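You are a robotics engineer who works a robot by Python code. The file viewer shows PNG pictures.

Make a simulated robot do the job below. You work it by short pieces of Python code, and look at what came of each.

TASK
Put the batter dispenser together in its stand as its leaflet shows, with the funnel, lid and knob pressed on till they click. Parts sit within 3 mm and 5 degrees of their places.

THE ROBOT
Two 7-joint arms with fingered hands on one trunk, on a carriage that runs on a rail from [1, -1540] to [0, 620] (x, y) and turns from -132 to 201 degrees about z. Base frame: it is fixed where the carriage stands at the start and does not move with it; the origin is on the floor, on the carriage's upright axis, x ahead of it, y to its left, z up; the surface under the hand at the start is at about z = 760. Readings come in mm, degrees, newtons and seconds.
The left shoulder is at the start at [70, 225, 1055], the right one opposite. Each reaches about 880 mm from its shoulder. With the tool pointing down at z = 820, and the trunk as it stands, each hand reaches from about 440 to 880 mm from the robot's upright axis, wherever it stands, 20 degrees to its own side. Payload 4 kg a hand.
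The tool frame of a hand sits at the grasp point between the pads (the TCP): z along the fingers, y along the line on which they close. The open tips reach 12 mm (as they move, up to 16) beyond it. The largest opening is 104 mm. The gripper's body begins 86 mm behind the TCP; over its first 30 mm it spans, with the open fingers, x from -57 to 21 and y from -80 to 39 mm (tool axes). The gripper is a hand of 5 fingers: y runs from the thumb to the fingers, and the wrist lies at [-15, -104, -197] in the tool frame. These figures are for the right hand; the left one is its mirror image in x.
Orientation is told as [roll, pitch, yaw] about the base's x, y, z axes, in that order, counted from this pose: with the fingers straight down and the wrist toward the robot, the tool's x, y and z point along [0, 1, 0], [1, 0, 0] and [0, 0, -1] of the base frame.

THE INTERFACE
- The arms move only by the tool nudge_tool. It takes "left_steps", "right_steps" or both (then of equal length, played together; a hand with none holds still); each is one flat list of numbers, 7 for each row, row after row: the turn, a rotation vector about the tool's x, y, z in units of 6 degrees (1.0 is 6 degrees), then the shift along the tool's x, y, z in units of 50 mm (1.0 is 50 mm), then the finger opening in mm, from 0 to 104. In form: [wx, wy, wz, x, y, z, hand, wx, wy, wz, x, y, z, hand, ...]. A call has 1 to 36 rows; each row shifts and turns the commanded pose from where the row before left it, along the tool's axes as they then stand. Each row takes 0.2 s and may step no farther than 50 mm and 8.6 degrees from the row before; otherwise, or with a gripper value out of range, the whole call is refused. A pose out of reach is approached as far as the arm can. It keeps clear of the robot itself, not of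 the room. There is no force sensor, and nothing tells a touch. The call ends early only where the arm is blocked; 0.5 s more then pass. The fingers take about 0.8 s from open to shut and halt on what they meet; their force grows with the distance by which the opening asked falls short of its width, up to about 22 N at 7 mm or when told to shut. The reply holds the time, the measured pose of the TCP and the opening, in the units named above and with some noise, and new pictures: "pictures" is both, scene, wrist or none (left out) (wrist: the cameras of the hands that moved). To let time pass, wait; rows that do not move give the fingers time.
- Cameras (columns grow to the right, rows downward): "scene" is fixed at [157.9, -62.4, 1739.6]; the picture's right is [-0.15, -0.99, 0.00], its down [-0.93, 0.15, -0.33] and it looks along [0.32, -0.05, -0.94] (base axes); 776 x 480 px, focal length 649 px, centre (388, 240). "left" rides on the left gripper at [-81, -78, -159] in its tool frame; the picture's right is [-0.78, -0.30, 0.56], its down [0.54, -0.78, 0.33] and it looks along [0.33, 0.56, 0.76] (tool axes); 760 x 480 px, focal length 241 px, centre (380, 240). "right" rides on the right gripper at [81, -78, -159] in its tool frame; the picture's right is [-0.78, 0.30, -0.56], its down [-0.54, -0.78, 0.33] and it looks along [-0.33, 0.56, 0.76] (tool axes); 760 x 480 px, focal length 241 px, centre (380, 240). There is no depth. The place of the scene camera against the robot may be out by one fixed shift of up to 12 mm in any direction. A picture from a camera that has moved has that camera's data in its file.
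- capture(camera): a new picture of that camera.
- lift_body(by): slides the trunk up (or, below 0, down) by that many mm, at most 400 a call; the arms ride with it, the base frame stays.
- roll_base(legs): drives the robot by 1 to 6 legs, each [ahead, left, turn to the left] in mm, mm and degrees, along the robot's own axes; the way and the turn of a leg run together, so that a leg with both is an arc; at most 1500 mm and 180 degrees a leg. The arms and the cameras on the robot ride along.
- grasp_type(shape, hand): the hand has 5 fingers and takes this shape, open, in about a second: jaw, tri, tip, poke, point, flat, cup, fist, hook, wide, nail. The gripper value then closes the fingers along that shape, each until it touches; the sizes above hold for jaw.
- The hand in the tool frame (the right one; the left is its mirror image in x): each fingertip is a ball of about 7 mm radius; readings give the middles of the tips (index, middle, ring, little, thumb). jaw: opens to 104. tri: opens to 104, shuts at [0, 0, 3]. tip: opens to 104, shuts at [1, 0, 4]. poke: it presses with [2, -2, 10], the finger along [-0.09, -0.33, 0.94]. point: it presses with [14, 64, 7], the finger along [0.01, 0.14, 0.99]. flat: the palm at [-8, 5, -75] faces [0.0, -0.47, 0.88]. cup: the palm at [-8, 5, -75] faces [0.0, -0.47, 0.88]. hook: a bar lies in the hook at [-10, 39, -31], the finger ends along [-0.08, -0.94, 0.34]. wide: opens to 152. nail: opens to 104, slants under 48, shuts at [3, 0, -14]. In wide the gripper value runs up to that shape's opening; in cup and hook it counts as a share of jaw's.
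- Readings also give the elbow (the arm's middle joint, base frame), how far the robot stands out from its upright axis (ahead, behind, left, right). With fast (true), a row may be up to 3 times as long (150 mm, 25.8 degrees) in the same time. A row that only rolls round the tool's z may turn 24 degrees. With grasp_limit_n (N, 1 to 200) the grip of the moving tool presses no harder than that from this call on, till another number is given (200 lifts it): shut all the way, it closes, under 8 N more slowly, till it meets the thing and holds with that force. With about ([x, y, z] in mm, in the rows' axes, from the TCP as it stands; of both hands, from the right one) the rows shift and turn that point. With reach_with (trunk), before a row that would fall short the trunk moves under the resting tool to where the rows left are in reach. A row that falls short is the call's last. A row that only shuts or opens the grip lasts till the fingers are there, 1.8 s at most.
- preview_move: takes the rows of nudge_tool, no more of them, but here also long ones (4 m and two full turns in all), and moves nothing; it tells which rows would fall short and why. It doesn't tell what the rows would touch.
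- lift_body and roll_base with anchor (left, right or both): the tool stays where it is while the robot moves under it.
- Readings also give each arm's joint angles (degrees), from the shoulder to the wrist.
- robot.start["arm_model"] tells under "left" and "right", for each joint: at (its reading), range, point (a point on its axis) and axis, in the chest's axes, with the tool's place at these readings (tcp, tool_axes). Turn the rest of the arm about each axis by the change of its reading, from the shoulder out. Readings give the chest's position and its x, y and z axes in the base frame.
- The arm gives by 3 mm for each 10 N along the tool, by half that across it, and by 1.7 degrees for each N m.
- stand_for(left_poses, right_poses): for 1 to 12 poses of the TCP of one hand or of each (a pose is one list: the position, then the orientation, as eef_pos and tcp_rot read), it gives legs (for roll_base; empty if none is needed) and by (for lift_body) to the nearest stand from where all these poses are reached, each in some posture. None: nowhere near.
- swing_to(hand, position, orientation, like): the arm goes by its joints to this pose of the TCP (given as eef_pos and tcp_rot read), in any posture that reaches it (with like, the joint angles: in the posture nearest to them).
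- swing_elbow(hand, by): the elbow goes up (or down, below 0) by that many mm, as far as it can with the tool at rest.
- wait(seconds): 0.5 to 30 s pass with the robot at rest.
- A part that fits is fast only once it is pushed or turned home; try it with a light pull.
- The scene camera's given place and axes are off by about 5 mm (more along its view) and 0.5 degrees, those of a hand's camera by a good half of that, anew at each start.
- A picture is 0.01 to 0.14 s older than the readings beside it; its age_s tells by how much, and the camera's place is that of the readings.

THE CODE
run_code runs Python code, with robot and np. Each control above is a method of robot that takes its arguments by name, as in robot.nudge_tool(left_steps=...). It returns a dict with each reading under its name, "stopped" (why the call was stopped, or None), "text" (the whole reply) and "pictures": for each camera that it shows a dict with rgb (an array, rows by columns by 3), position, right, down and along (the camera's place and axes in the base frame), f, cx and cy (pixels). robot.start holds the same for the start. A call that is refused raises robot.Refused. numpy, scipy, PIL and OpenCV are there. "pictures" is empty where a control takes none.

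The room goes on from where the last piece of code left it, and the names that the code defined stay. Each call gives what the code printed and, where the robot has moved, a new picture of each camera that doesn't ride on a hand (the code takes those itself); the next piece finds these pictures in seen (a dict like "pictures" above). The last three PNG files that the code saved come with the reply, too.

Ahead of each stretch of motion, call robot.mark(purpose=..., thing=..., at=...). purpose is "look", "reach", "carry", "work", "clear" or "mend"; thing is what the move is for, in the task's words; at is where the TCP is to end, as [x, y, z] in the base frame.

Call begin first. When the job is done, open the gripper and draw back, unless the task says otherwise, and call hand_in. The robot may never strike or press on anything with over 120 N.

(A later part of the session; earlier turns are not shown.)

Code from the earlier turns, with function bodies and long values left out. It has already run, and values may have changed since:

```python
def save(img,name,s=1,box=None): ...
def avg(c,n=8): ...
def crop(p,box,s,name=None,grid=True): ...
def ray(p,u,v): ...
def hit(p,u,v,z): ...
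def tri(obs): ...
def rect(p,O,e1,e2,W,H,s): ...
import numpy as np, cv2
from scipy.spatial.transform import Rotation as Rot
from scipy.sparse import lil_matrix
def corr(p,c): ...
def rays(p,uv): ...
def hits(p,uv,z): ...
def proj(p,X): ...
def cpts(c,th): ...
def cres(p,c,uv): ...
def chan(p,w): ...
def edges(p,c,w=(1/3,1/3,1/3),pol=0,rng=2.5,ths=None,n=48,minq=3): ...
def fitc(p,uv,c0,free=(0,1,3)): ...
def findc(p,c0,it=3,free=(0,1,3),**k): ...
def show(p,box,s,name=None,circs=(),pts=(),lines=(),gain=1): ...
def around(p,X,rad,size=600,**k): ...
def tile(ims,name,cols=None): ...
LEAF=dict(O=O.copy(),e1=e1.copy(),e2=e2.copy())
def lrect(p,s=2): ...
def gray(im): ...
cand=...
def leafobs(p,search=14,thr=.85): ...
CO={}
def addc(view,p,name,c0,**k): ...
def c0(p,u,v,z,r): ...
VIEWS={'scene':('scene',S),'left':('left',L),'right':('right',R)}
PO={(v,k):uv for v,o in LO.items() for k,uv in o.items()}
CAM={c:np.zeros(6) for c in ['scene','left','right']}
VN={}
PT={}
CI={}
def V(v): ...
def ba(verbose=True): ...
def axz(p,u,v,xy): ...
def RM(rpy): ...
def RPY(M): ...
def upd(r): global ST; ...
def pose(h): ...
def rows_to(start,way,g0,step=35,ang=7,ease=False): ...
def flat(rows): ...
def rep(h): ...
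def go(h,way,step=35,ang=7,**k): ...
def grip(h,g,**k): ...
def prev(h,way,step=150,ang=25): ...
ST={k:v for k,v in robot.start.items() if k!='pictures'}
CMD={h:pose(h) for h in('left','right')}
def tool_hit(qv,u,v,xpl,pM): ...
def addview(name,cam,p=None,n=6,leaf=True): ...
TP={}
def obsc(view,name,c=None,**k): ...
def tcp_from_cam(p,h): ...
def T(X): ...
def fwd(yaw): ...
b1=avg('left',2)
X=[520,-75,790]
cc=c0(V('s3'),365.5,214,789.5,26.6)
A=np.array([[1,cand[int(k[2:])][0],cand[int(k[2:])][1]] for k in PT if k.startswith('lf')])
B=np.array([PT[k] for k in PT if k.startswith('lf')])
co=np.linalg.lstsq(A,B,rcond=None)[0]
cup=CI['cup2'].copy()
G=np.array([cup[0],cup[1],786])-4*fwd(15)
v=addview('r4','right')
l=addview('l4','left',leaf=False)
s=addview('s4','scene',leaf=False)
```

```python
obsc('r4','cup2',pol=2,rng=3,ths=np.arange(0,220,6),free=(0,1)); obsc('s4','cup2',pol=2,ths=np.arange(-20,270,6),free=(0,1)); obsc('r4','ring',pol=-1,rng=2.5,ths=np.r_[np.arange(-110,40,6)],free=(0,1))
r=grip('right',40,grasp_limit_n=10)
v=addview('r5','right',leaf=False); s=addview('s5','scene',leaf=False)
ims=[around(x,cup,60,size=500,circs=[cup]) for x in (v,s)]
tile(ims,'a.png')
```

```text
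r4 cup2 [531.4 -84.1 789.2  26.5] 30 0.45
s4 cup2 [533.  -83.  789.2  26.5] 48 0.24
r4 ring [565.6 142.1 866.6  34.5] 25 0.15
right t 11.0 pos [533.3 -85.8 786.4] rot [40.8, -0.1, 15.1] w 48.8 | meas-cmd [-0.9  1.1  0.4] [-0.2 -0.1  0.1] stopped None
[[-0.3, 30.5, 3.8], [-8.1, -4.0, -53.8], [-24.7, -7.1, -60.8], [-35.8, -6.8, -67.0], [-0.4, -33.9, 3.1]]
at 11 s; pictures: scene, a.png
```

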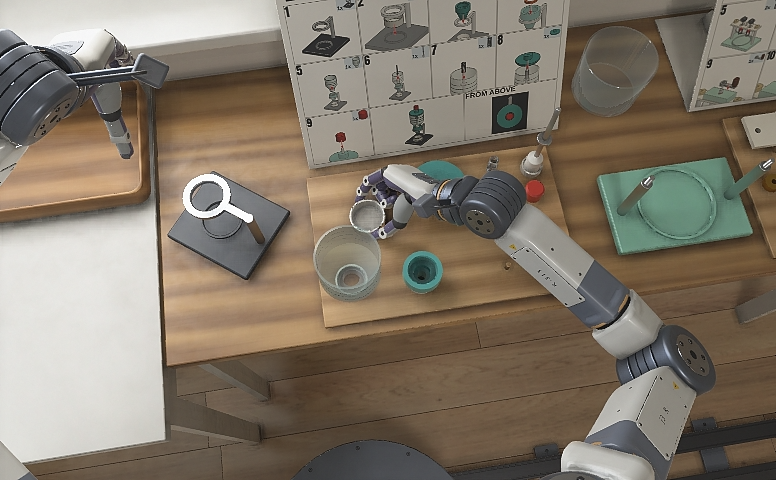

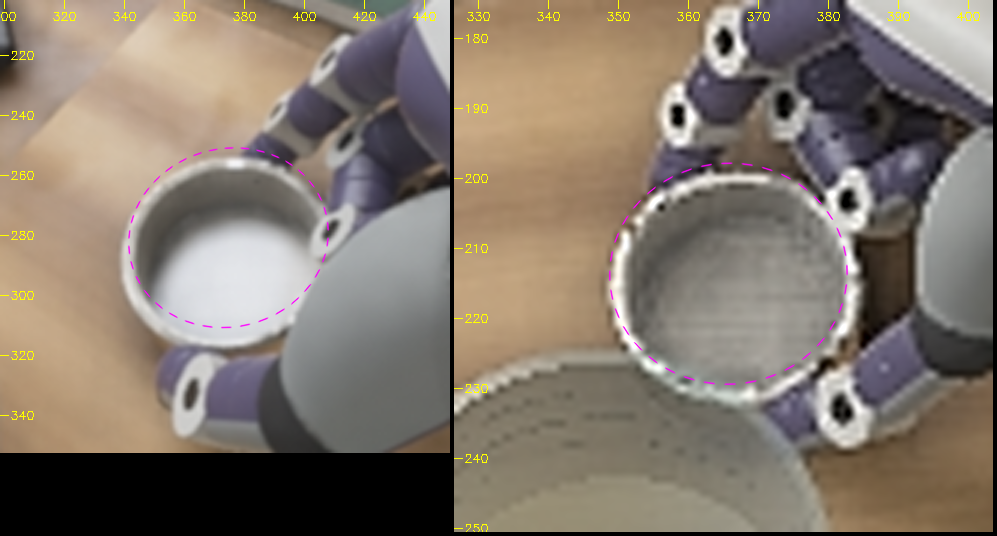

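```python
p,M=TP['r1'][0]+np.array([1.5,-3,0]),TP['r1'][1]
for n_,o in {'shell':((365.5,131),(704,168),(437.5,208)),'palmedge':((366,140),(712,178),(431,232))}.items():
    X,e=tri([(V('s1'),*o[0]),(V('l1'),*o[1]),(V('r1'),*o[2])]); print(n_,(M.T@(X-p)).round(1),e)
def chain(pts,rs,n=4):
    out=[]
    for i in range(len(pts)-1):
        for t in np.linspace(0,1,n): out.append([*(np.array(pts[i])*(1-t)+np.array(pts[i+1])*t),rs[i]*(1-t)+rs[i+1]*t])
    return out
def handmodel(w,shape='tip'):
    y=w/2+7; H=[]
    H+=chain([(0,y,4),(0,y*.6+21,-12),(3,y*.35+30,-37),(7,30,-76)],[7.5,8,9,11])
    H+=chain([(0,-y,3),(0,-(y*.7+20),-19),(0,-(y*.3+36),-46),(0,-30,-75)],[8,10,13,19])
    for k,(x,z) in enumerate([(-11,-30),(-28,-36),(-46,-47)]):
        if shape in('tip','nail') or (shape=='tri' and k>0): H+=chain([(x+3,-5,z-20),(x,2,z),(x,31-3*k,z),(x-1,30-3*k,-78-3*k)],[7.5,8,9,11])
        else: H+=chain([(x,y,z+34),(x,y*.6+27,z+16),(x,y*.35+36,z-8),(x-1,30-3*k,-78-3*k)],[7.5,8,9,11])
    for x in(7,-10,-27,-43): H+=chain([(x,26,-80),(x*.8-3,-5,-98),(x*.5-8,-40,-112)],[14,17,20])
    H+=chain([(-15,-55,-130),(-15,-72,-153),(-15,-104,-197)],[35,42,48])
    H+=chain([(81,-78,-159),(20,-90,-175)],[24,10])
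    return np.array(H)
def sd_cyl(X,c,r,z0,z1):
    a=np.linalg.norm(X[:,:2]-np.array(c[:2]),axis=1)-r; b=np.maximum(z0-X[:,2],X[:,2]-z1)
    return np.where((a>0)&(b>0),np.hypot(a,b),np.maximum(a,b))
def sd_leaf(X):
    n=np.cross(LEAF['e1'],LEAF['e2']); n/=np.linalg.norm(n); n*=np.sign(-n[0])
    a=(X-LEAF['O'])@n; b=np.maximum.reduce([X[:,1]-3,-425-X[:,1],X[:,2]-1030])
    return np.where((a>0)&(b>0),np.hypot(a,b),np.maximum(a,b))
AX=CI['ring'][:2].copy()
OBS={'leaflet':sd_leaf,'post':lambda X:sd_cyl(X,PT['post'],7.5,760,869),'ring':lambda X:sd_cyl(X,AX,34.5,858,867),
 'arm':lambda X:np.min([sd_cyl(X,AX*t+PT['post'][:2]*(1-t),6,858,867) for t in(.15,.3,.45)],0),
 'funnel':lambda X:sd_cyl(X,(433.5,-45),46.5,768,895),'noz':lambda X:sd_cyl(X,CI['noz'],29.5,768,825),'lid':lambda X:np.minimum(sd_cyl(X,CI['lid'],48,768,778),sd_cyl(X,CI['lid'],16,768,800)),
 'rod':lambda X:np.minimum(sd_cyl(X,(578.5,-359),4,768,958),sd_cyl(X,(578.5,-359),12,768,877)),'spring':lambda X:sd_cyl(X,(586,-295),7.5,768,808),'knob':lambda X:sd_cyl(X,(531.5,-350),14.5,768,801),'table':lambda X:X[:,2]-771}
def check(h,way,w,shape,skip=(),start=None):
    H=handmodel(w,shape)
    if h=='left': H[:,0]*=-1
    p,M=start or CMD[h]
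    for wp in way:
        p1=np.array(wp[0],float);M1=RM(wp[1]) if np.size(wp[1])==3 else wp[1]; rv=Rot.from_matrix(M.T@M1).as_rotvec(); best={}
        for t in np.linspace(0,1,12):
            X=p+(p1-p)*t+H[:,:3]@(M@Rot.from_rotvec(rv*t).as_matrix()).T
            for k,f in OBS.items():
                if k in skip: continue
                d=f(X)-H[:,3]; best[k]=min(best.get(k,(1e9,)),(round(d.min()),tuple(H[d.argmin(),:3].round().astype(int).tolist())))
        print(np.round(wp[0]),{k:v for k,v in best.items() if v[0]<30}); p,M=p1,M1
Gs=np.array([*AX,789])-4*fwd(55)
way=[(G+[2,4,16],(41,0,15),None,8),((562,-25,818),(41,0,13),None),((588,40,818),(41,0,12),None),((597,85,808),(41,0,18),None,25),((596,112,799),(41,0,32),None,20),((583,131,797),(41,0,48),None),(Gs+[0,0,8],(41,0,55),None),(Gs,(41,0,55),None)]
check('right',way,52,'tip')
prev('right',way);
```

```text
shell [ 19.2  20.9 -76.4] [array([-0.3,  0.2]), array([ 0.1, -0.2]), array([0.7, 0.1])]
palmedge [ 14.9  10.2 -70.6] [array([0. , 0.3]), array([-0.5,  1.4]), array([ 1.9, -2.1])]
[536. -83. 802.] {'funnel': (29, (0, -33, 3)), 'lid': (7, (-46, 2, -47)), 'table': (4, (0, 33, 4))}
[562 -25 818] {'funnel': (27, (0, -43, -19)), 'lid': (23, (-46, 2, -47)), 'table': (20, (0, 33, 4))}
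[588  40 818] {}
[597  85 808] {'leaflet': (15, (-43, 26, -80)), 'post': (28, (0, -36, -4)), 'table': (26, (0, 33, 4))}
[596 112 799] {'leaflet': (15, (-47, 24, -84)), 'post': (26, (0, -43, -19)), 'table': (17, (0, 33, 4))}
[583 131 797] {'leaflet': (29, (-39, 5, -92)), 'post': (24, (0, -43, -19)), 'ring': (22, (0, -30, -75)), 'table': (15, (0, 33, 4))}
[570. 141. 797.] {'post': (18, (0, -43, -19)), 'ring': (8, (0, -30, -75)), 'arm': (26, (0, -41, -56)), 'table': (15, (0, 33, 4))}
[570. 141. 789.] {'post': (18, (0, -43, -19)), 'ring': (8, (0, -30, -75)), 'arm': (26, (0, -41, -56)), 'table': (7, (0, 33, 4))}
every row is in reach
right fingertips at the last pose, as now bent (base frame): [[584.0, 169.0, 786.0], [601.0, 115.0, 825.0], [613.0, 102.0, 819.0], [623.0, 95.0, 816.0], [548.0, 116.0, 787.0]]
at 11 s; pictures: scene
```

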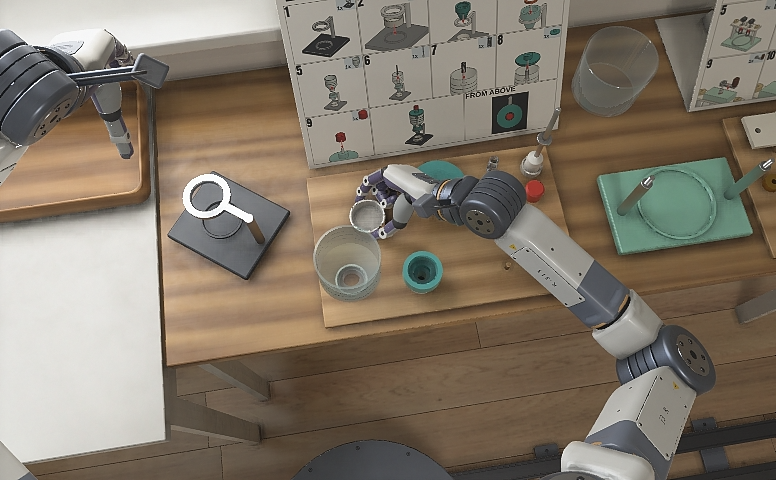

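```python
robot.mark(purpose='carry',thing='drip cup',at=Gs.round().tolist())
r=go('right',[(G+[1,2,8],(41,0,15),None,4),(G+[4,10,28],(41,0,15),None,10)])
r=upd(robot.swing_elbow(hand='right',by=150)); rep('right'); print(ST['right_elbow'],ST['right_joint angles'])
v=addview('r6','right',leaf=False); s=addview('s6','scene',leaf=False);l=addview('l6','left',leaf=False)
X=pose('right')[0]
tile([around(x,X,60,size=500) for x in (v,s,l)],'a.png')
prev('right',way[1:]);
```

```text
right t 12.7 pos [537.8 -75.9 814.3] rot [40.8, 0.0, 15.1] w 48.7 | meas-cmd [-0.4  1.   0.3] [-0.2 -0.1  0.1] stopped None
right t 14.6 pos [537.7 -76.8 813.1] rot [40.9, -0.1, 15.0] w 48.4 | meas-cmd [-0.5  0.1 -0.9] [-0.1 -0.1 -0. ] stopped None
[280.5, -488.3, 1001.4] [75.4, 54.1, -90.0, 108.9, -101.8, 28.7, -125.2]
every row is in reach
right fingertips at the last pose, as now bent (base frame): [[585.0, 169.0, 786.0], [604.0, 115.0, 828.0], [617.0, 103.0, 822.0], [626.0, 94.0, 818.0], [549.0, 116.0, 786.0]]
at 15 s; pictures: scene, a.png
```

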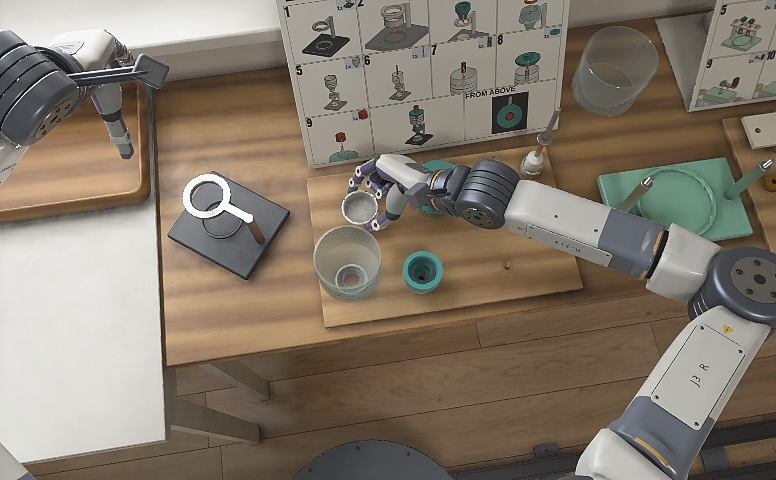

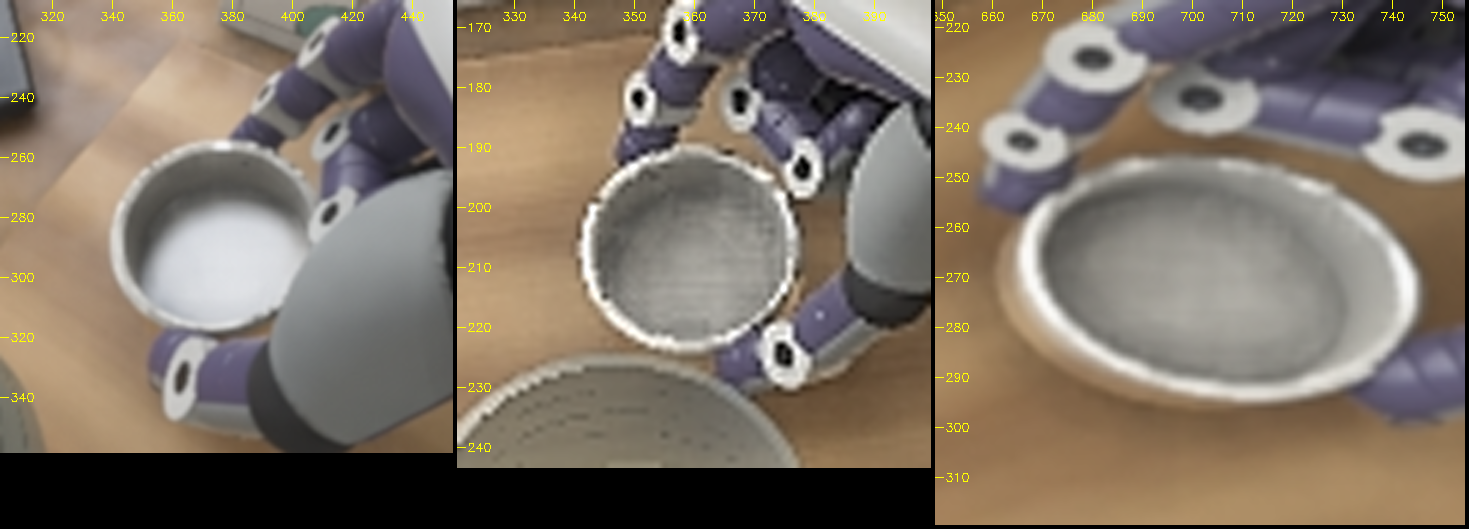

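```python
r=go('right',way[1:5]); print(ST['right_elbow'],ST['right_joint angles'])
avg('right',2)
v=addview('r7','right'); s=addview('s7','scene',leaf=False);l=addview('l7','left',leaf=False)
X=[585,125,810]
tile([around(x,X,90,size=750,circs=[[*AX,774.5,29.5],[*AX,774.5,32]]) for x in (v,s,l)],'a.png',2)
```

```text
right t 16.8 pos [594.4 114.4 799.8] rot [41.2, 0.1, 32.2] w 48.4 | meas-cmd [-1.6  2.4  0.8] [0.1 0.2 0.2] stopped None
[382.7, -311.7, 968.2] [73.8, 18.5, -84.6, 74.5, -81.0, 36.7, -154.8]
r7 leaf 0
at 17 s; pictures: scene, a.png
```

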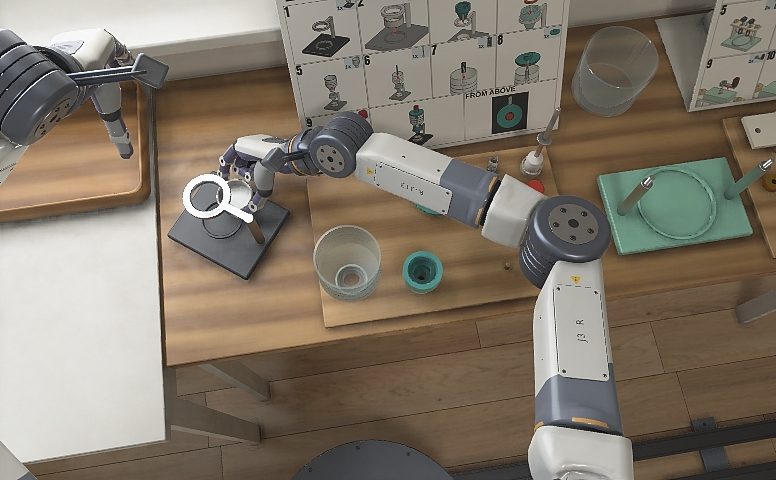

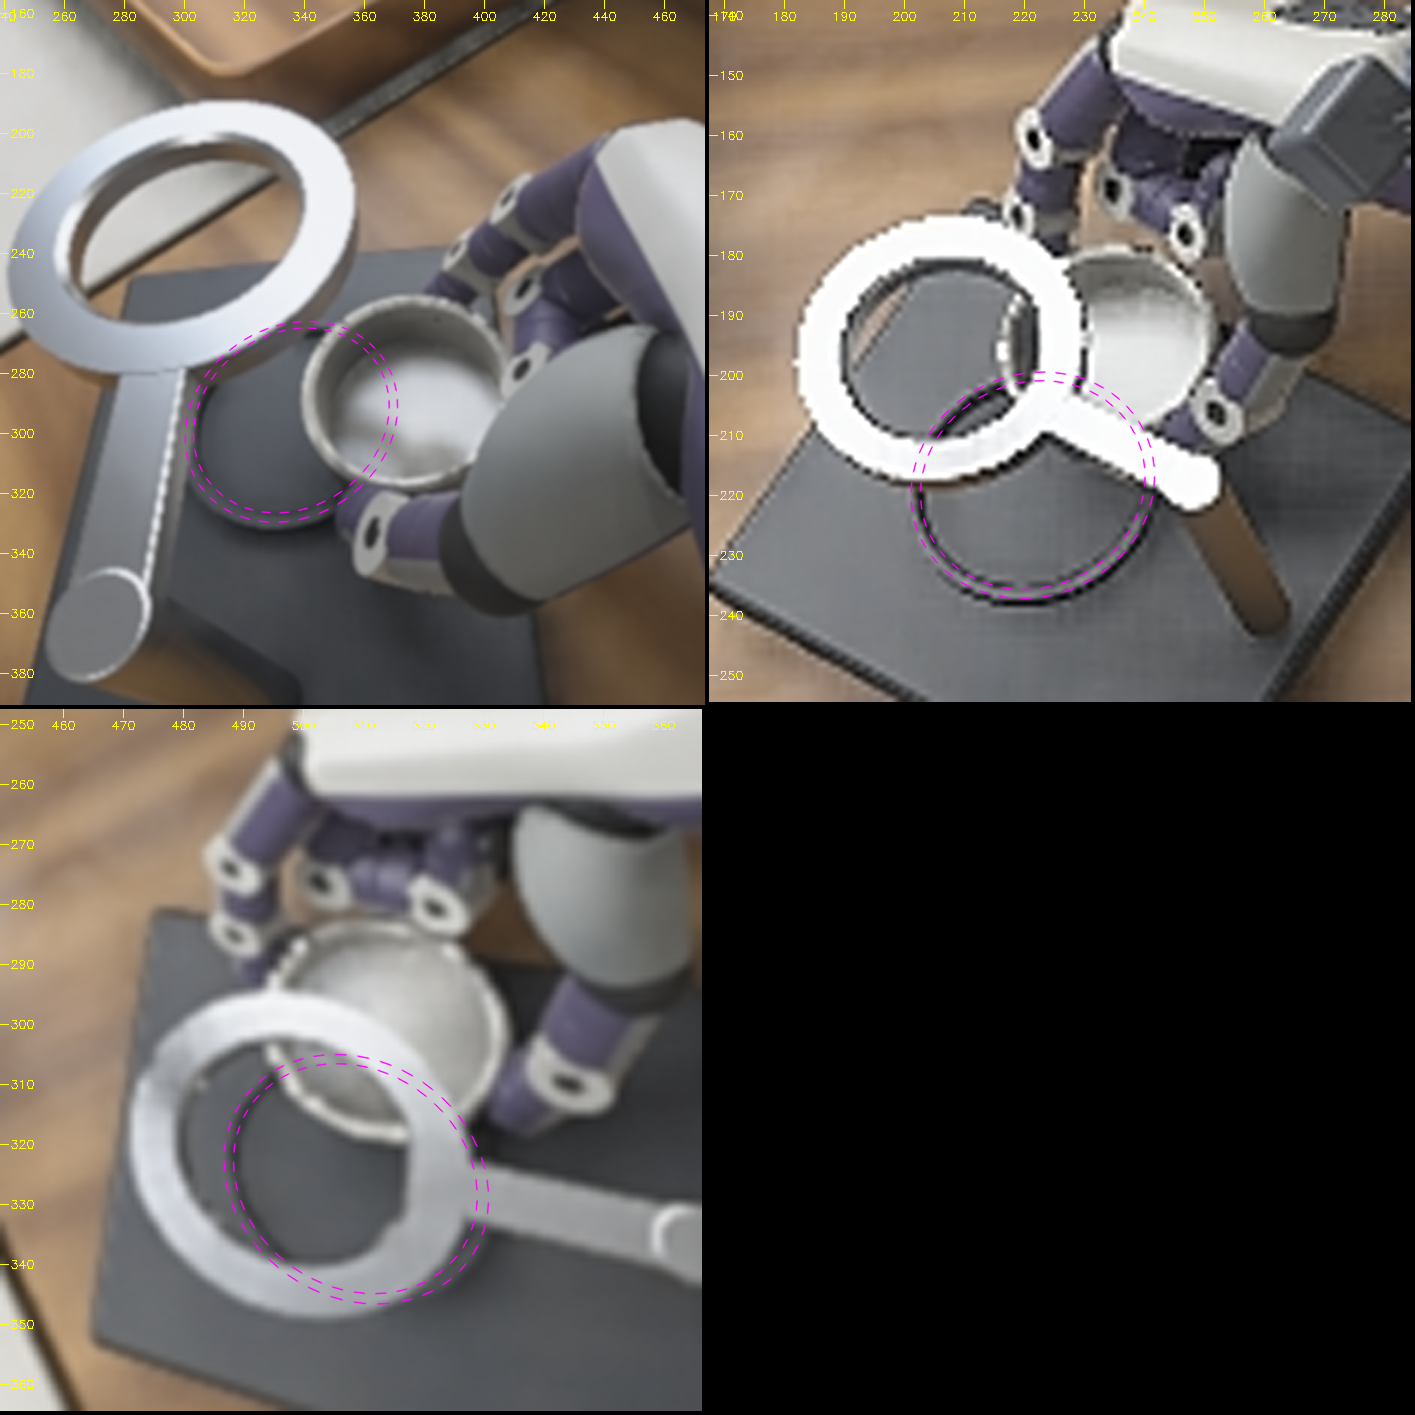

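```python
src3=r'''
from collections import Counter
from scipy.optimize._numdiff import approx_derivative, group_columns
VS=np.array([.8,.8,.8,.11,.11,.11])
def ba(showk=None,iters=4):
    cnt=Counter(k for v,k in PO); pk=sorted(k for k in cnt if cnt[k]>=2)
    cnt=Counter(k for v,k in CO); ck=sorted(k for k in cnt if cnt[k]>=2 and k in CI)
    used={v for v,k in PO if k in pk}|{v for v,k in CO if k in ck}
    vs=[v for v in VIEWS if v in used]; vk=[v for v in vs if VIEWS[v][0]!='scene']
    for k in pk:
        if k not in PT: PT[k]=tri([(V(v),*uv) for (v,kk),uv in PO.items() if kk==k])[0]
    idx={};x0=[]
    def add(key,val):
        idx[key]=np.arange(len(x0),len(x0)+len(val)); x0.extend(val)
    for c in CAM: add(('cam',c),CAM[c])
    for v in vk: add(('v',v),VN.get(v,np.zeros(6)))
    for k in pk: add(('p',k),PT[k])
    for k in ck: add(('c',k),CI[k])
    add('pl',LEAF['pl']); x0=np.array(x0,float)
    pv={v:[k for (vv,k) in PO if vv==v and k in pk] for v in vs}
    cv_={v:[k for (vv,k) in CO if vv==v and k in ck] for v in vs}
    pi={v:np.array([idx['p',k] for k in pv[v]]) for v in vs}; pu={v:np.array([PO[v,k] for k in pv[v]]) for v in vs}
    pw={v:np.array([1 if k.startswith('lf') else .7 for k in pv[v]])[:,None] for v in vs}
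    lf=[k for k in pk if k.startswith('lf')]; li=np.array([idx['p',k] for k in lf])
    def f(x,sp=None):
        out=[]
        def put(r,*cols):
            out.append(np.ravel(r))
            if sp is not None: sp.append((np.size(r),np.concatenate(cols)))
        for c in CAM:
            sg=np.array([7,7,9,.4,.4,.4]) if c=='scene' else np.array([2,2,3,.25,.25,.25])
            put(x[idx['cam',c]]/sg*.5,idx['cam',c])
        for v in vs:
            cam,p=VIEWS[v]; cols=[idx['cam',cam]]
            if cam!='scene':
                put(x[idx['v',v]]/VS*.5,idx['v',v]); p=corr(p,x[idx['v',v]]); cols.append(idx['v',v])
            q=corr(p,x[idx['cam',cam]])
            if pv[v]:
                out.append(((proj(q,x[pi[v]])-pu[v])/.35*.5*pw[v]).ravel())
                if sp is not None:
                    for k in pv[v]: sp.append((2,np.concatenate(cols+[idx['p',k]])))
            for k in cv_[v]:
                uv=CO[v,k]; put(cres(q,x[idx['c',k]],uv)/.3*.5*min(1,np.sqrt(8/len(uv))),*cols,idx['c',k])
        pl=x[idx['pl']]; X=x[li]
        out.append((pl[0]+pl[1]*(X[:,1]+80)+pl[2]*(X[:,2]-848)-X[:,0])/.3)
        if sp is not None:
            for k in lf: sp.append((1,np.r_[idx['pl'],idx['p',k]]))
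        return np.concatenate(out)
    sp=[]; r0=f(x0,sp); J=lil_matrix((len(r0),len(x0))); i=0
    for n_,cols in sp: J[i:i+n_,cols]=1; i+=n_
    J=J.tocsr(); g=group_columns(J); x=x0.copy()
    for it in range(iters):
        r=f(x); Jm=approx_derivative(f,x,method='2-point',abs_step=1e-4,f0=r,sparsity=(J,g))
        w=1/(1+r**2); w=np.sqrt(w) if it<1 else w
        H=(Jm.multiply(w[:,None]).T@Jm).toarray()+1e-7*np.eye(len(x)); x+=-np.linalg.solve(H,Jm.T@(r*w))
    sd=np.sqrt(np.diag(np.linalg.inv(H)))*.5
    for c in CAM: CAM[c]=x[idx['cam',c]]
    for v in vk: VN[v]=x[idx['v',v]]
    for k in pk: PT[k]=x[idx['p',k]]
    for k in ck: CI[k]=x[idx['c',k]]
    LEAF['pl']=x[idx['pl']]
    A=np.array([[1,cand[int(k[2:])][0],cand[int(k[2:])][1]] for k in lf]); co=np.linalg.lstsq(A,x[li],rcond=None)[0]; LEAF.update(O=co[0],e1=co[1],e2=co[2])
    print('rms',np.sqrt(np.mean(f(x)**2)).round(3),{c:CAM[c].round(2).tolist() for c in CAM})
    print(' ',{v:VN[v].round(2).tolist() for v in vk[-3:]})
    for k in ck:
        if showk is None or k in showk: print(k,CI[k].round(1),sd[idx['c',k]].round(1))
    for k in pk:
        if not k.startswith('lf') and (showk is None or k in showk): print(k,PT[k].round(1),sd[idx['p',k]].round(1))
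'''
open('ba.py','w').write(src3); exec(src3)
obsc('r7','ring',pol=0,rng=3,ths=np.arange(-80,130,6),free=(0,1)); obsc('r7','ringi',pol=1,rng=3,ths=np.arange(100,330,6),free=(0,1))
obsc('l7','ring',pol=-1,ths=np.arange(20,220,6),free=(0,1))
for kk,uv in leafobs(V('l7')).items(): PO['l7',kk]=uv
PO['r7','post']=np.array([271,363.5])
cc=[591,115,803,26.5]
obsc('r7','cup7',cc,pol=2,rng=4,ths=np.arange(30,230,6),free=(0,1));obsc('l7','cup7',pol=2,rng=2,ths=np.r_[np.arange(-130,10,6),np.arange(120,180,6)],free=(0,1));obsc('s7','cup7',pol=2,rng=2,ths=np.r_[np.arange(-100,20,6)],free=(0,1))
ba(['ring','ringi','cup7','post','cup2','noz'])
tile([around(V(k),CI['cup7'],45,size=500,circs=[CI['cup7']],pts=[CO[k,'cup7']]) for k in ('r7','l7','s7')]+[around(V('r7'),CI['ring'],40,size=600,circs=[CI['ring'],CI['ringi']],pts=[CO['r7','ring'],CO['r7','ringi']]),around(V('r7'),[*AX,775],40,size=600,gain=1.6,circs=[[*CI['ring'][:2],774.5,29.5],[*CI['ring'][:2],774.5,32]])],'a.png',3)
print(CMD['right'][0],tcp_from_cam(corr(VIEWS['r7'][1],VN['r7']),'right'))
```

```text
r7 ring [566.1 141.7 866.6  34.5] 31 0.27
r7 ringi [566.4 142.2 865.8  24.3] 21 0.42
l7 ring [567.3 142.5 866.6  34.5] 34 0.16
r7 cup7 [591.8 113.7 803.   26.5] 26 0.6
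l7 cup7 [592.8 115.2 803.   26.5] 30 0.21
s7 cup7 [590.6 116.1 803.   26.5] 20 0.31
rms 0.17 {'scene': [-4.67, 0.96, 6.38, 0.16, 0.13, 0.09], 'left': [0.12, -1.37, 2.51, -0.43, 0.29, 0.2], 'right': [0.17, 1.43, 0.39, -0.06, -0.14, -0.15]}
  {'r4': [0.26, -0.58, 0.81, 0.01, -0.09, -0.0], 'r7': [-0.49, -0.1, -0.31, -0.01, 0.0, 0.04], 'l7': [-0.45, 0.61, 0.2, -0.04, 0.06, 0.05]}
cup2 [533.4 -83.7 789.4  26.6] [1.5 1.3 2.3 0.1]
cup7 [592.3 115.5 801.4  26.4] [1.7 1.4 2.5 0.2]
noz [ 419.9 -151.3  824.8   29.1] [1.4 1.4 2.4 0.2]
ring [567.  142.7 866.8  34.5] [1.6 1.3 2.  0.2]
ringi [567.  143.  866.   24.3] [1.6 1.3 2.1 0.1]
post [522.7  84.9 868.1] [1.5 1.2 2.1]
[596. 112. 799.] (array([594.6, 114.4, 799.5]), array([41.3 ,  0.12, 32.07]))
at 17 s; pictures: a.png
```

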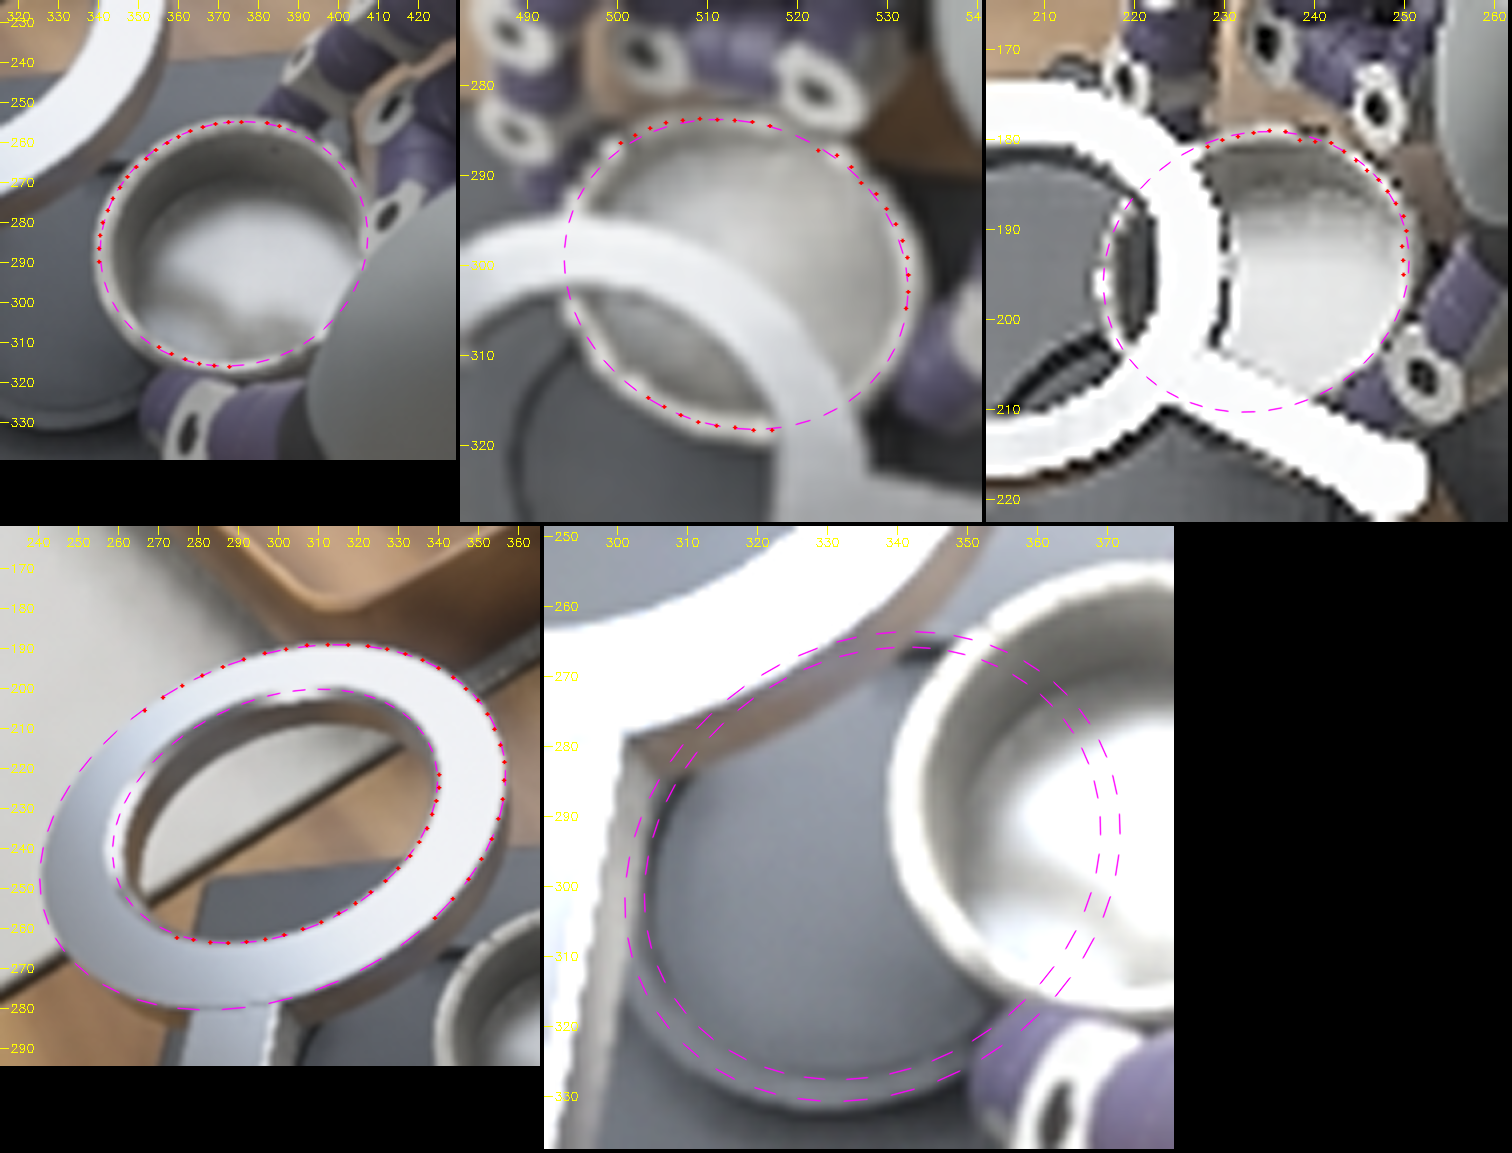

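```python
AX=CI['ring'][:2].copy()
w2=[((582,129,798.5),(41,0,40),None,12),((569.6,141.8,798),(41,0,45),None,7)]
check('right',w2+[((569.6,141.8,789),(41,0,45),None),((569.6,141.8,789),(41,0,45),None)],52,'tip'); check('right',[((569.6,141.8,789),(41,0,45),None)],72,'tip',start=(np.array([569.6,141.8,789]),RM((41,0,45))))
r=go('right',w2); print(ST['right_elbow'],ST['right_joint angles'])
avg('right',2)
v=addview('r8','right',leaf=False); s=addview('s8','scene',leaf=False);l=addview('l8','left')
obsc('r8','ring',pol=0,rng=3,ths=np.arange(-60,160,6),free=(0,1)); obsc('r8','ringi',pol=1,rng=3,ths=np.arange(130,340,6),free=(0,1))
obsc('l8','ring',pol=-1,ths=np.arange(20,220,6),free=(0,1))
cc=[*AX,800,26.5]
tile([around(x,[*AX,810],70,size=750,circs=[cc,[*AX,774.5,32]]) for x in (v,s,l)],'a.png',2)
```

```text
[582. 129. 798.] {'leaflet': (29, (-39, 5, -92)), 'post': (17, (0, -43, -19)), 'ring': (21, (0, -35, -65)), 'arm': (29, (0, -46, -46)), 'table': (17, (0, 33, 4))}
[570. 142. 798.] {'post': (13, (0, -44, -28)), 'ring': (6, (0, -30, -75)), 'arm': (18, (0, -41, -56)), 'table': (16, (0, 33, 4))}
[570. 142. 789.] {'post': (13, (0, -44, -28)), 'ring': (6, (0, -30, -75)), 'arm': (18, (0, -41, -56)), 'table': (7, (0, 33, 4))}
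[570. 142. 789.] {'post': (13, (0, -44, -28)), 'ring': (8, (6, 16, -86)), 'arm': (23, (0, -35, -65)), 'table': (7, (0, 33, 4))}
[570. 142. 789.] {'post': (6, (0, -50, -19)), 'ring': (8, (6, 16, -86)), 'arm': (23, (0, -36, -65)), 'table': (7, (0, 43, 4))}
right t 18.3 pos [568.3 142.5 796.6] rot [40.9, -0.1, 44.9] w 48.4 | meas-cmd [-1.3  0.7 -1.4] [-0.  -0.1 -0.1] stopped None
[391.2, -276.3, 952.4] [71.6, 12.3, -80.1, 67.7, -73.0, 46.0, -172.0]
l8 leaf 20
r8 ring [568.5 141.9 866.8  34.5] 34 0.29
r8 ringi [568.4 142.3 866.   24.3] 25 0.38
l8 ring [567.6 142.2 866.8  34.5] 33 0.21
at 18 s; pictures: scene, a.png
```

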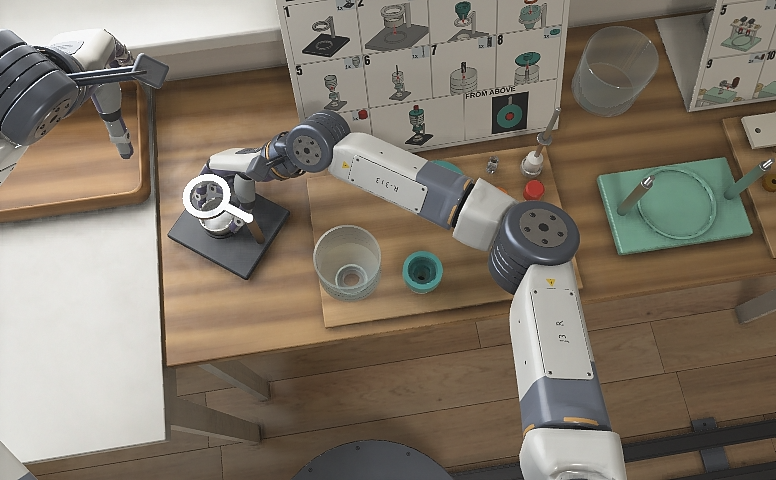

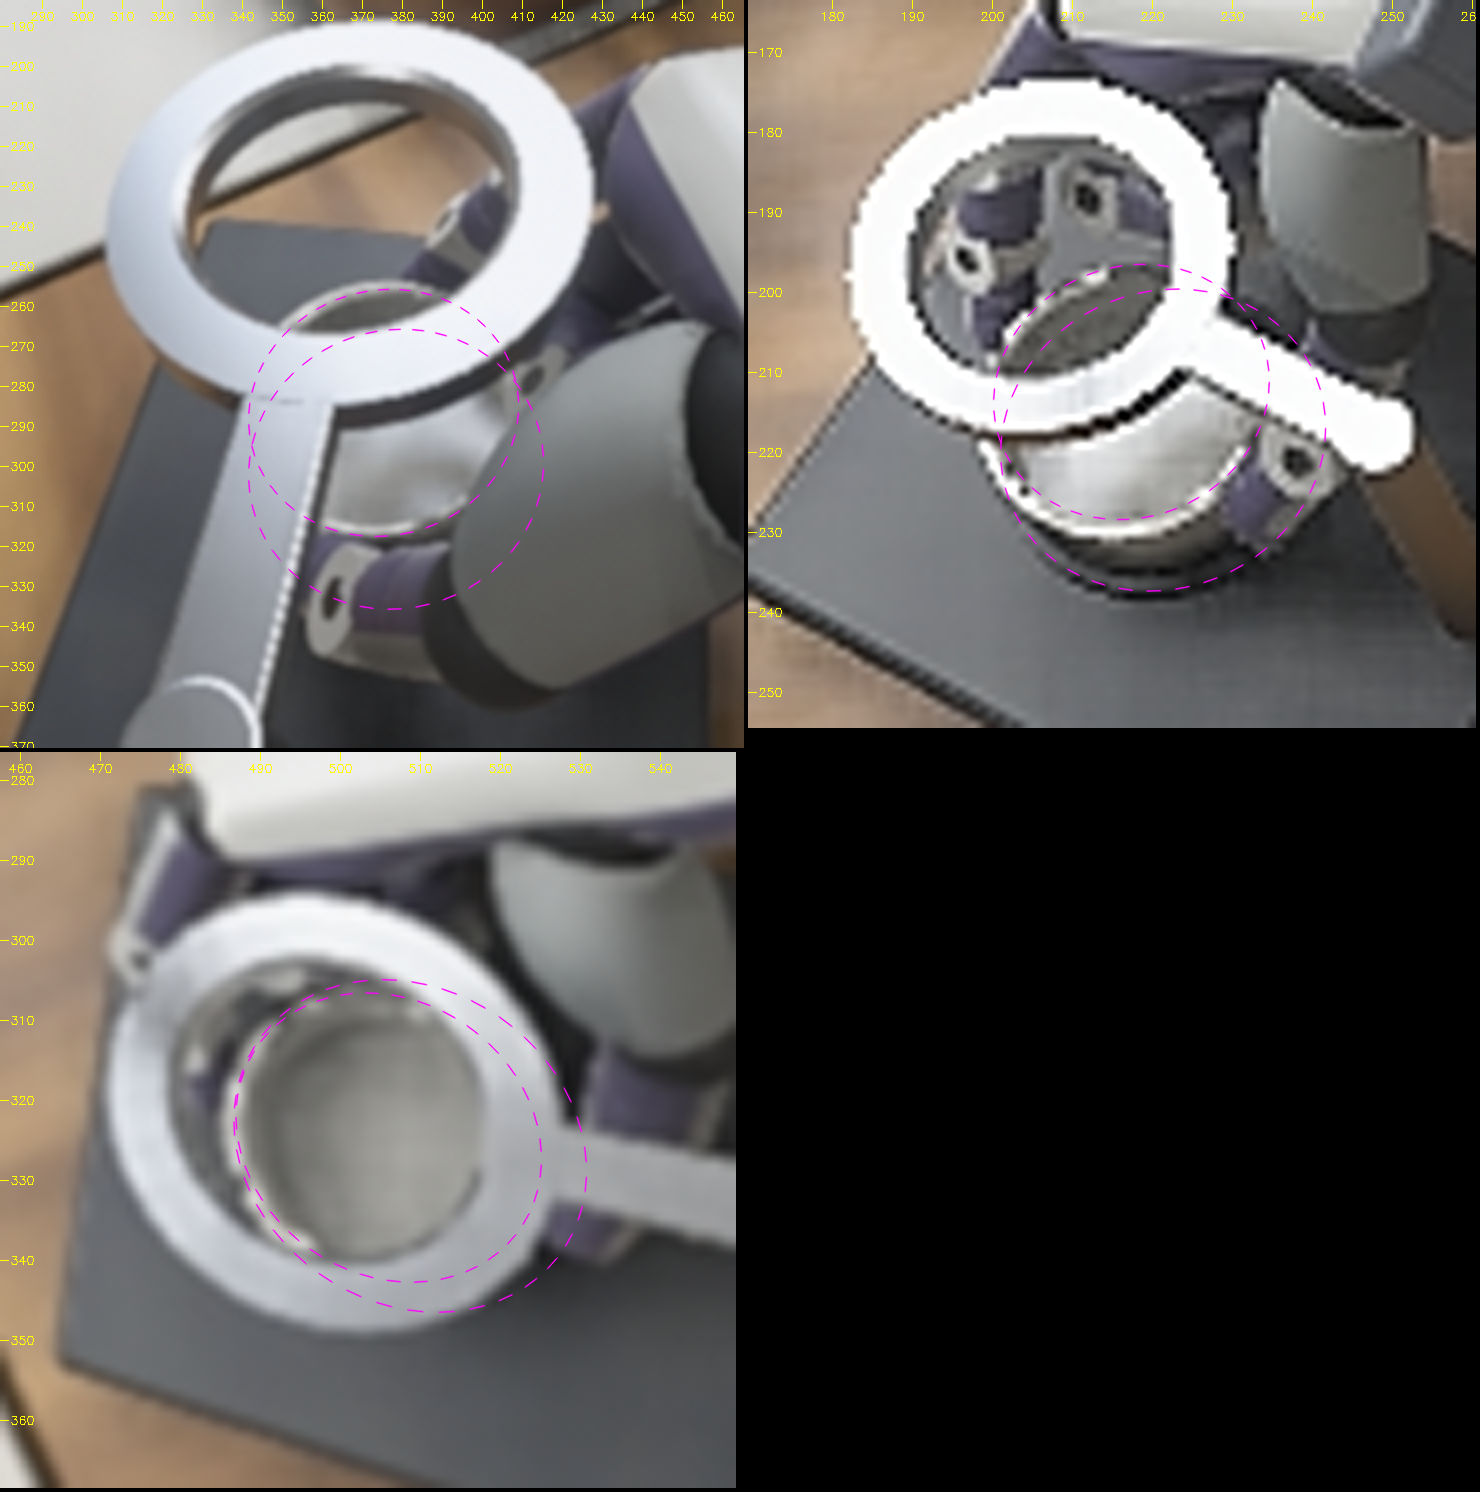

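```python
cc=[*AX,798.3,26.5]
obsc('s8','cup8',cc,pol=2,rng=2.5,ths=np.r_[np.arange(110,225,5),np.arange(0,45,5)],free=(0,1))
obsc('l8','cup8',cc,pol=2,rng=2,ths=np.r_[np.arange(20,150,5)],free=(0,1))
obsc('r8','cup8',cc,pol=2,rng=3,ths=np.r_[np.arange(15,85,5),np.arange(215,260,5)],free=(0,1))
ba(['ring','cup8'])
d=CI['ring'][:2]-CI['cup8'][:2]; print(d)
assert np.linalg.norm(d)<3.5
Pn=CMD['right'][0]+np.array([*d,0])
r=go('right',[(Pn+[0,0,-2],(41,0,44.5),None),((Pn[0],Pn[1],788.5),(41,0,44.5),None,2.5)])
v=addview('r9','right',leaf=False); s=addview('s9','scene',leaf=False);l=addview('l9','left')
cc=[*AX,792,26.5]
tile([around(x,[*AX,800],55,size=520,circs=[cc]) for x in (v,s,l)],'a.png');print(ST['right_fingertips'])
```

```text
s8 cup8 [565.4 145.1 798.3  26.5] 31 0.23
l8 cup8 [567.1 143.7 798.3  26.5] 23 0.31
r8 cup8 [567.5 144.6 798.3  26.5] 19 0.42
rms 0.176 {'scene': [-5.31, 1.18, 7.48, 0.18, 0.09, 0.16], 'left': [-0.32, -1.98, 2.96, -0.54, 0.24, 0.3], 'right': [-0.37, 0.69, 1.01, -0.09, -0.24, -0.08]}
  {'l7': [-0.36, 0.5, 0.23, -0.03, 0.05, 0.04], 'r8': [-0.74, -0.21, -0.26, -0.05, -0.07, 0.03], 'l8': [-0.51, 0.31, 0.07, -0.05, 0.06, 0.06]}
cup8 [565.9 145.6 799.6  26.6] [1.5 1.2 2.3 0.2]
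ring [567.4 143.6 866.9  34.5] [1.5 1.2 2.  0.2]
[ 1.56426079 -2.04507207]
right t 19.4 pos [570.8 141.2 791.7] rot [41.1, -0.4, 44.3] w 48.6 | meas-cmd [-0.4  1.4  3.2] [ 0.4 -0.2 -0.2] stopped None
l9 leaf 20
[[-0.3, 30.5, 3.8], [-8.0, -2.8, -58.2], [-24.4, -3.9, -64.4], [-37.4, -5.7, -71.0], [1.2, -33.3, 2.7]]
at 19 s; pictures: scene, a.png
```

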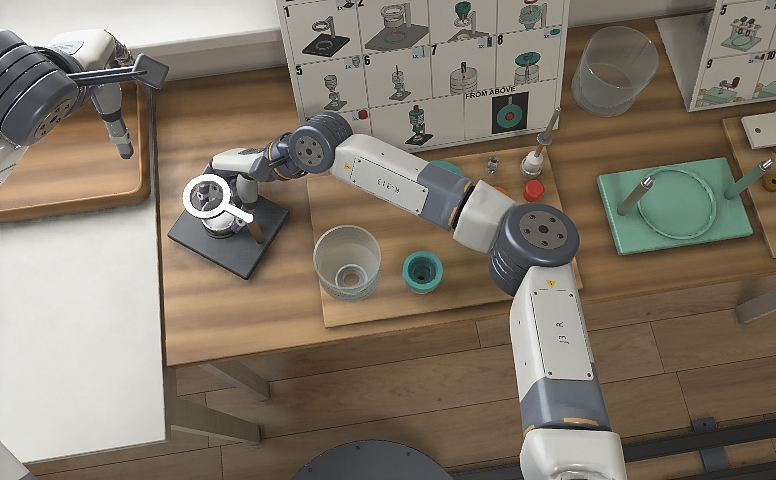

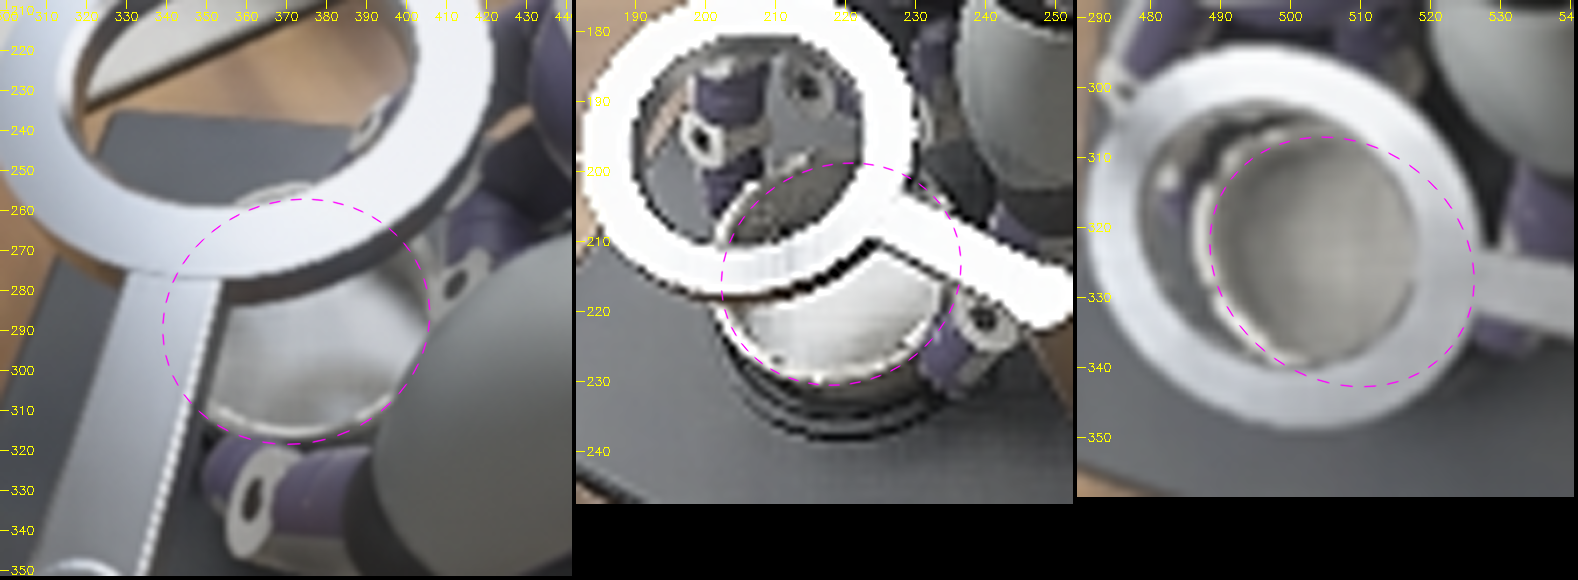

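```python
cc=[*CI['ring'][:2],795,26.5]
obsc('r9','ring',pol=0,rng=3,ths=np.arange(-60,160,6),free=(0,1)); obsc('r9','ringi',pol=1,rng=3,ths=np.arange(130,340,6),free=(0,1))
obsc('l9','ring',pol=-1,ths=np.arange(60,220,6),free=(0,1))
obsc('s9','cup9',cc,pol=2,rng=2,ths=np.r_[np.arange(110,225,5),np.arange(0,60,5)],free=(0,1))
obsc('l9','cup9',cc,pol=2,rng=2,ths=np.r_[np.arange(20,150,5)],free=(0,1))
obsc('r9','cup9',cc,pol=2,rng=3,ths=np.r_[np.arange(45,75,5),np.arange(190,265,5)],free=(0,1))
ba(['ring','cup9','cup2','gasket'])
AX=CI['ring'][:2].copy()
ims=[around(V(k),[*AX,790],45,size=520,circs=[CI['cup9']],pts=[CO[k,'cup9']]) for k in ('r9','s9','l9')]
ims+=[around(V(k),[*AX,774],42,size=520,gain=1.5,circs=[[*AX,774.5,29.5],[*AX,774.5,32]]) for k in ('r1','r2','scene')]
tile(ims,'a.png',3)
tile([around(V(k),[*AX,774],42,size=750,gain=1.5) for k in ('r1','r2','s9','scene')],'b.png',2)
```

```text
r9 ring [568.2 143.1 866.9  34.5] 35 0.17
r9 ringi [568.  143.1 866.4  24.4] 24 0.49
l9 ring [568.3 142.9 866.9  34.5] 27 0.08
s9 cup9 [568.2 143.6 795.   26.5] 33 0.22
l9 cup9 [569.3 142.8 795.   26.5] 24 0.32
r9 cup9 [569.  143.  795.   26.5] 16 0.42
rms 0.179 {'scene': [-5.47, 0.48, 8.02, 0.16, 0.09, 0.17], 'left': [-0.47, -2.32, 3.12, -0.56, 0.25, 0.34], 'right': [-0.42, 0.35, 1.17, -0.11, -0.24, -0.06]}
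  {'l8': [-0.44, 0.26, 0.19, -0.04, 0.06, 0.05], 'r9': [-0.56, -0.17, 0.31, -0.03, -0.01, -0.0], 'l9': [-0.41, 0.29, -0.56, -0.04, 0.01, 0.05]}
cup2 [534.  -82.4 789.6  26.6] [1.4 1.2 2.2 0.1]
cup9 [568.4 143.6 795.4  26.4] [1.5 1.2 2.3 0.2]
gasket [ 535.  -292.8  772.9   19.6] [1.6 1.8 2.9 0.2]
ring [567.7 143.6 867.1  34.4] [1.5 1.1 2.  0.2]
at 19 s; pictures: a.png, b.png
```

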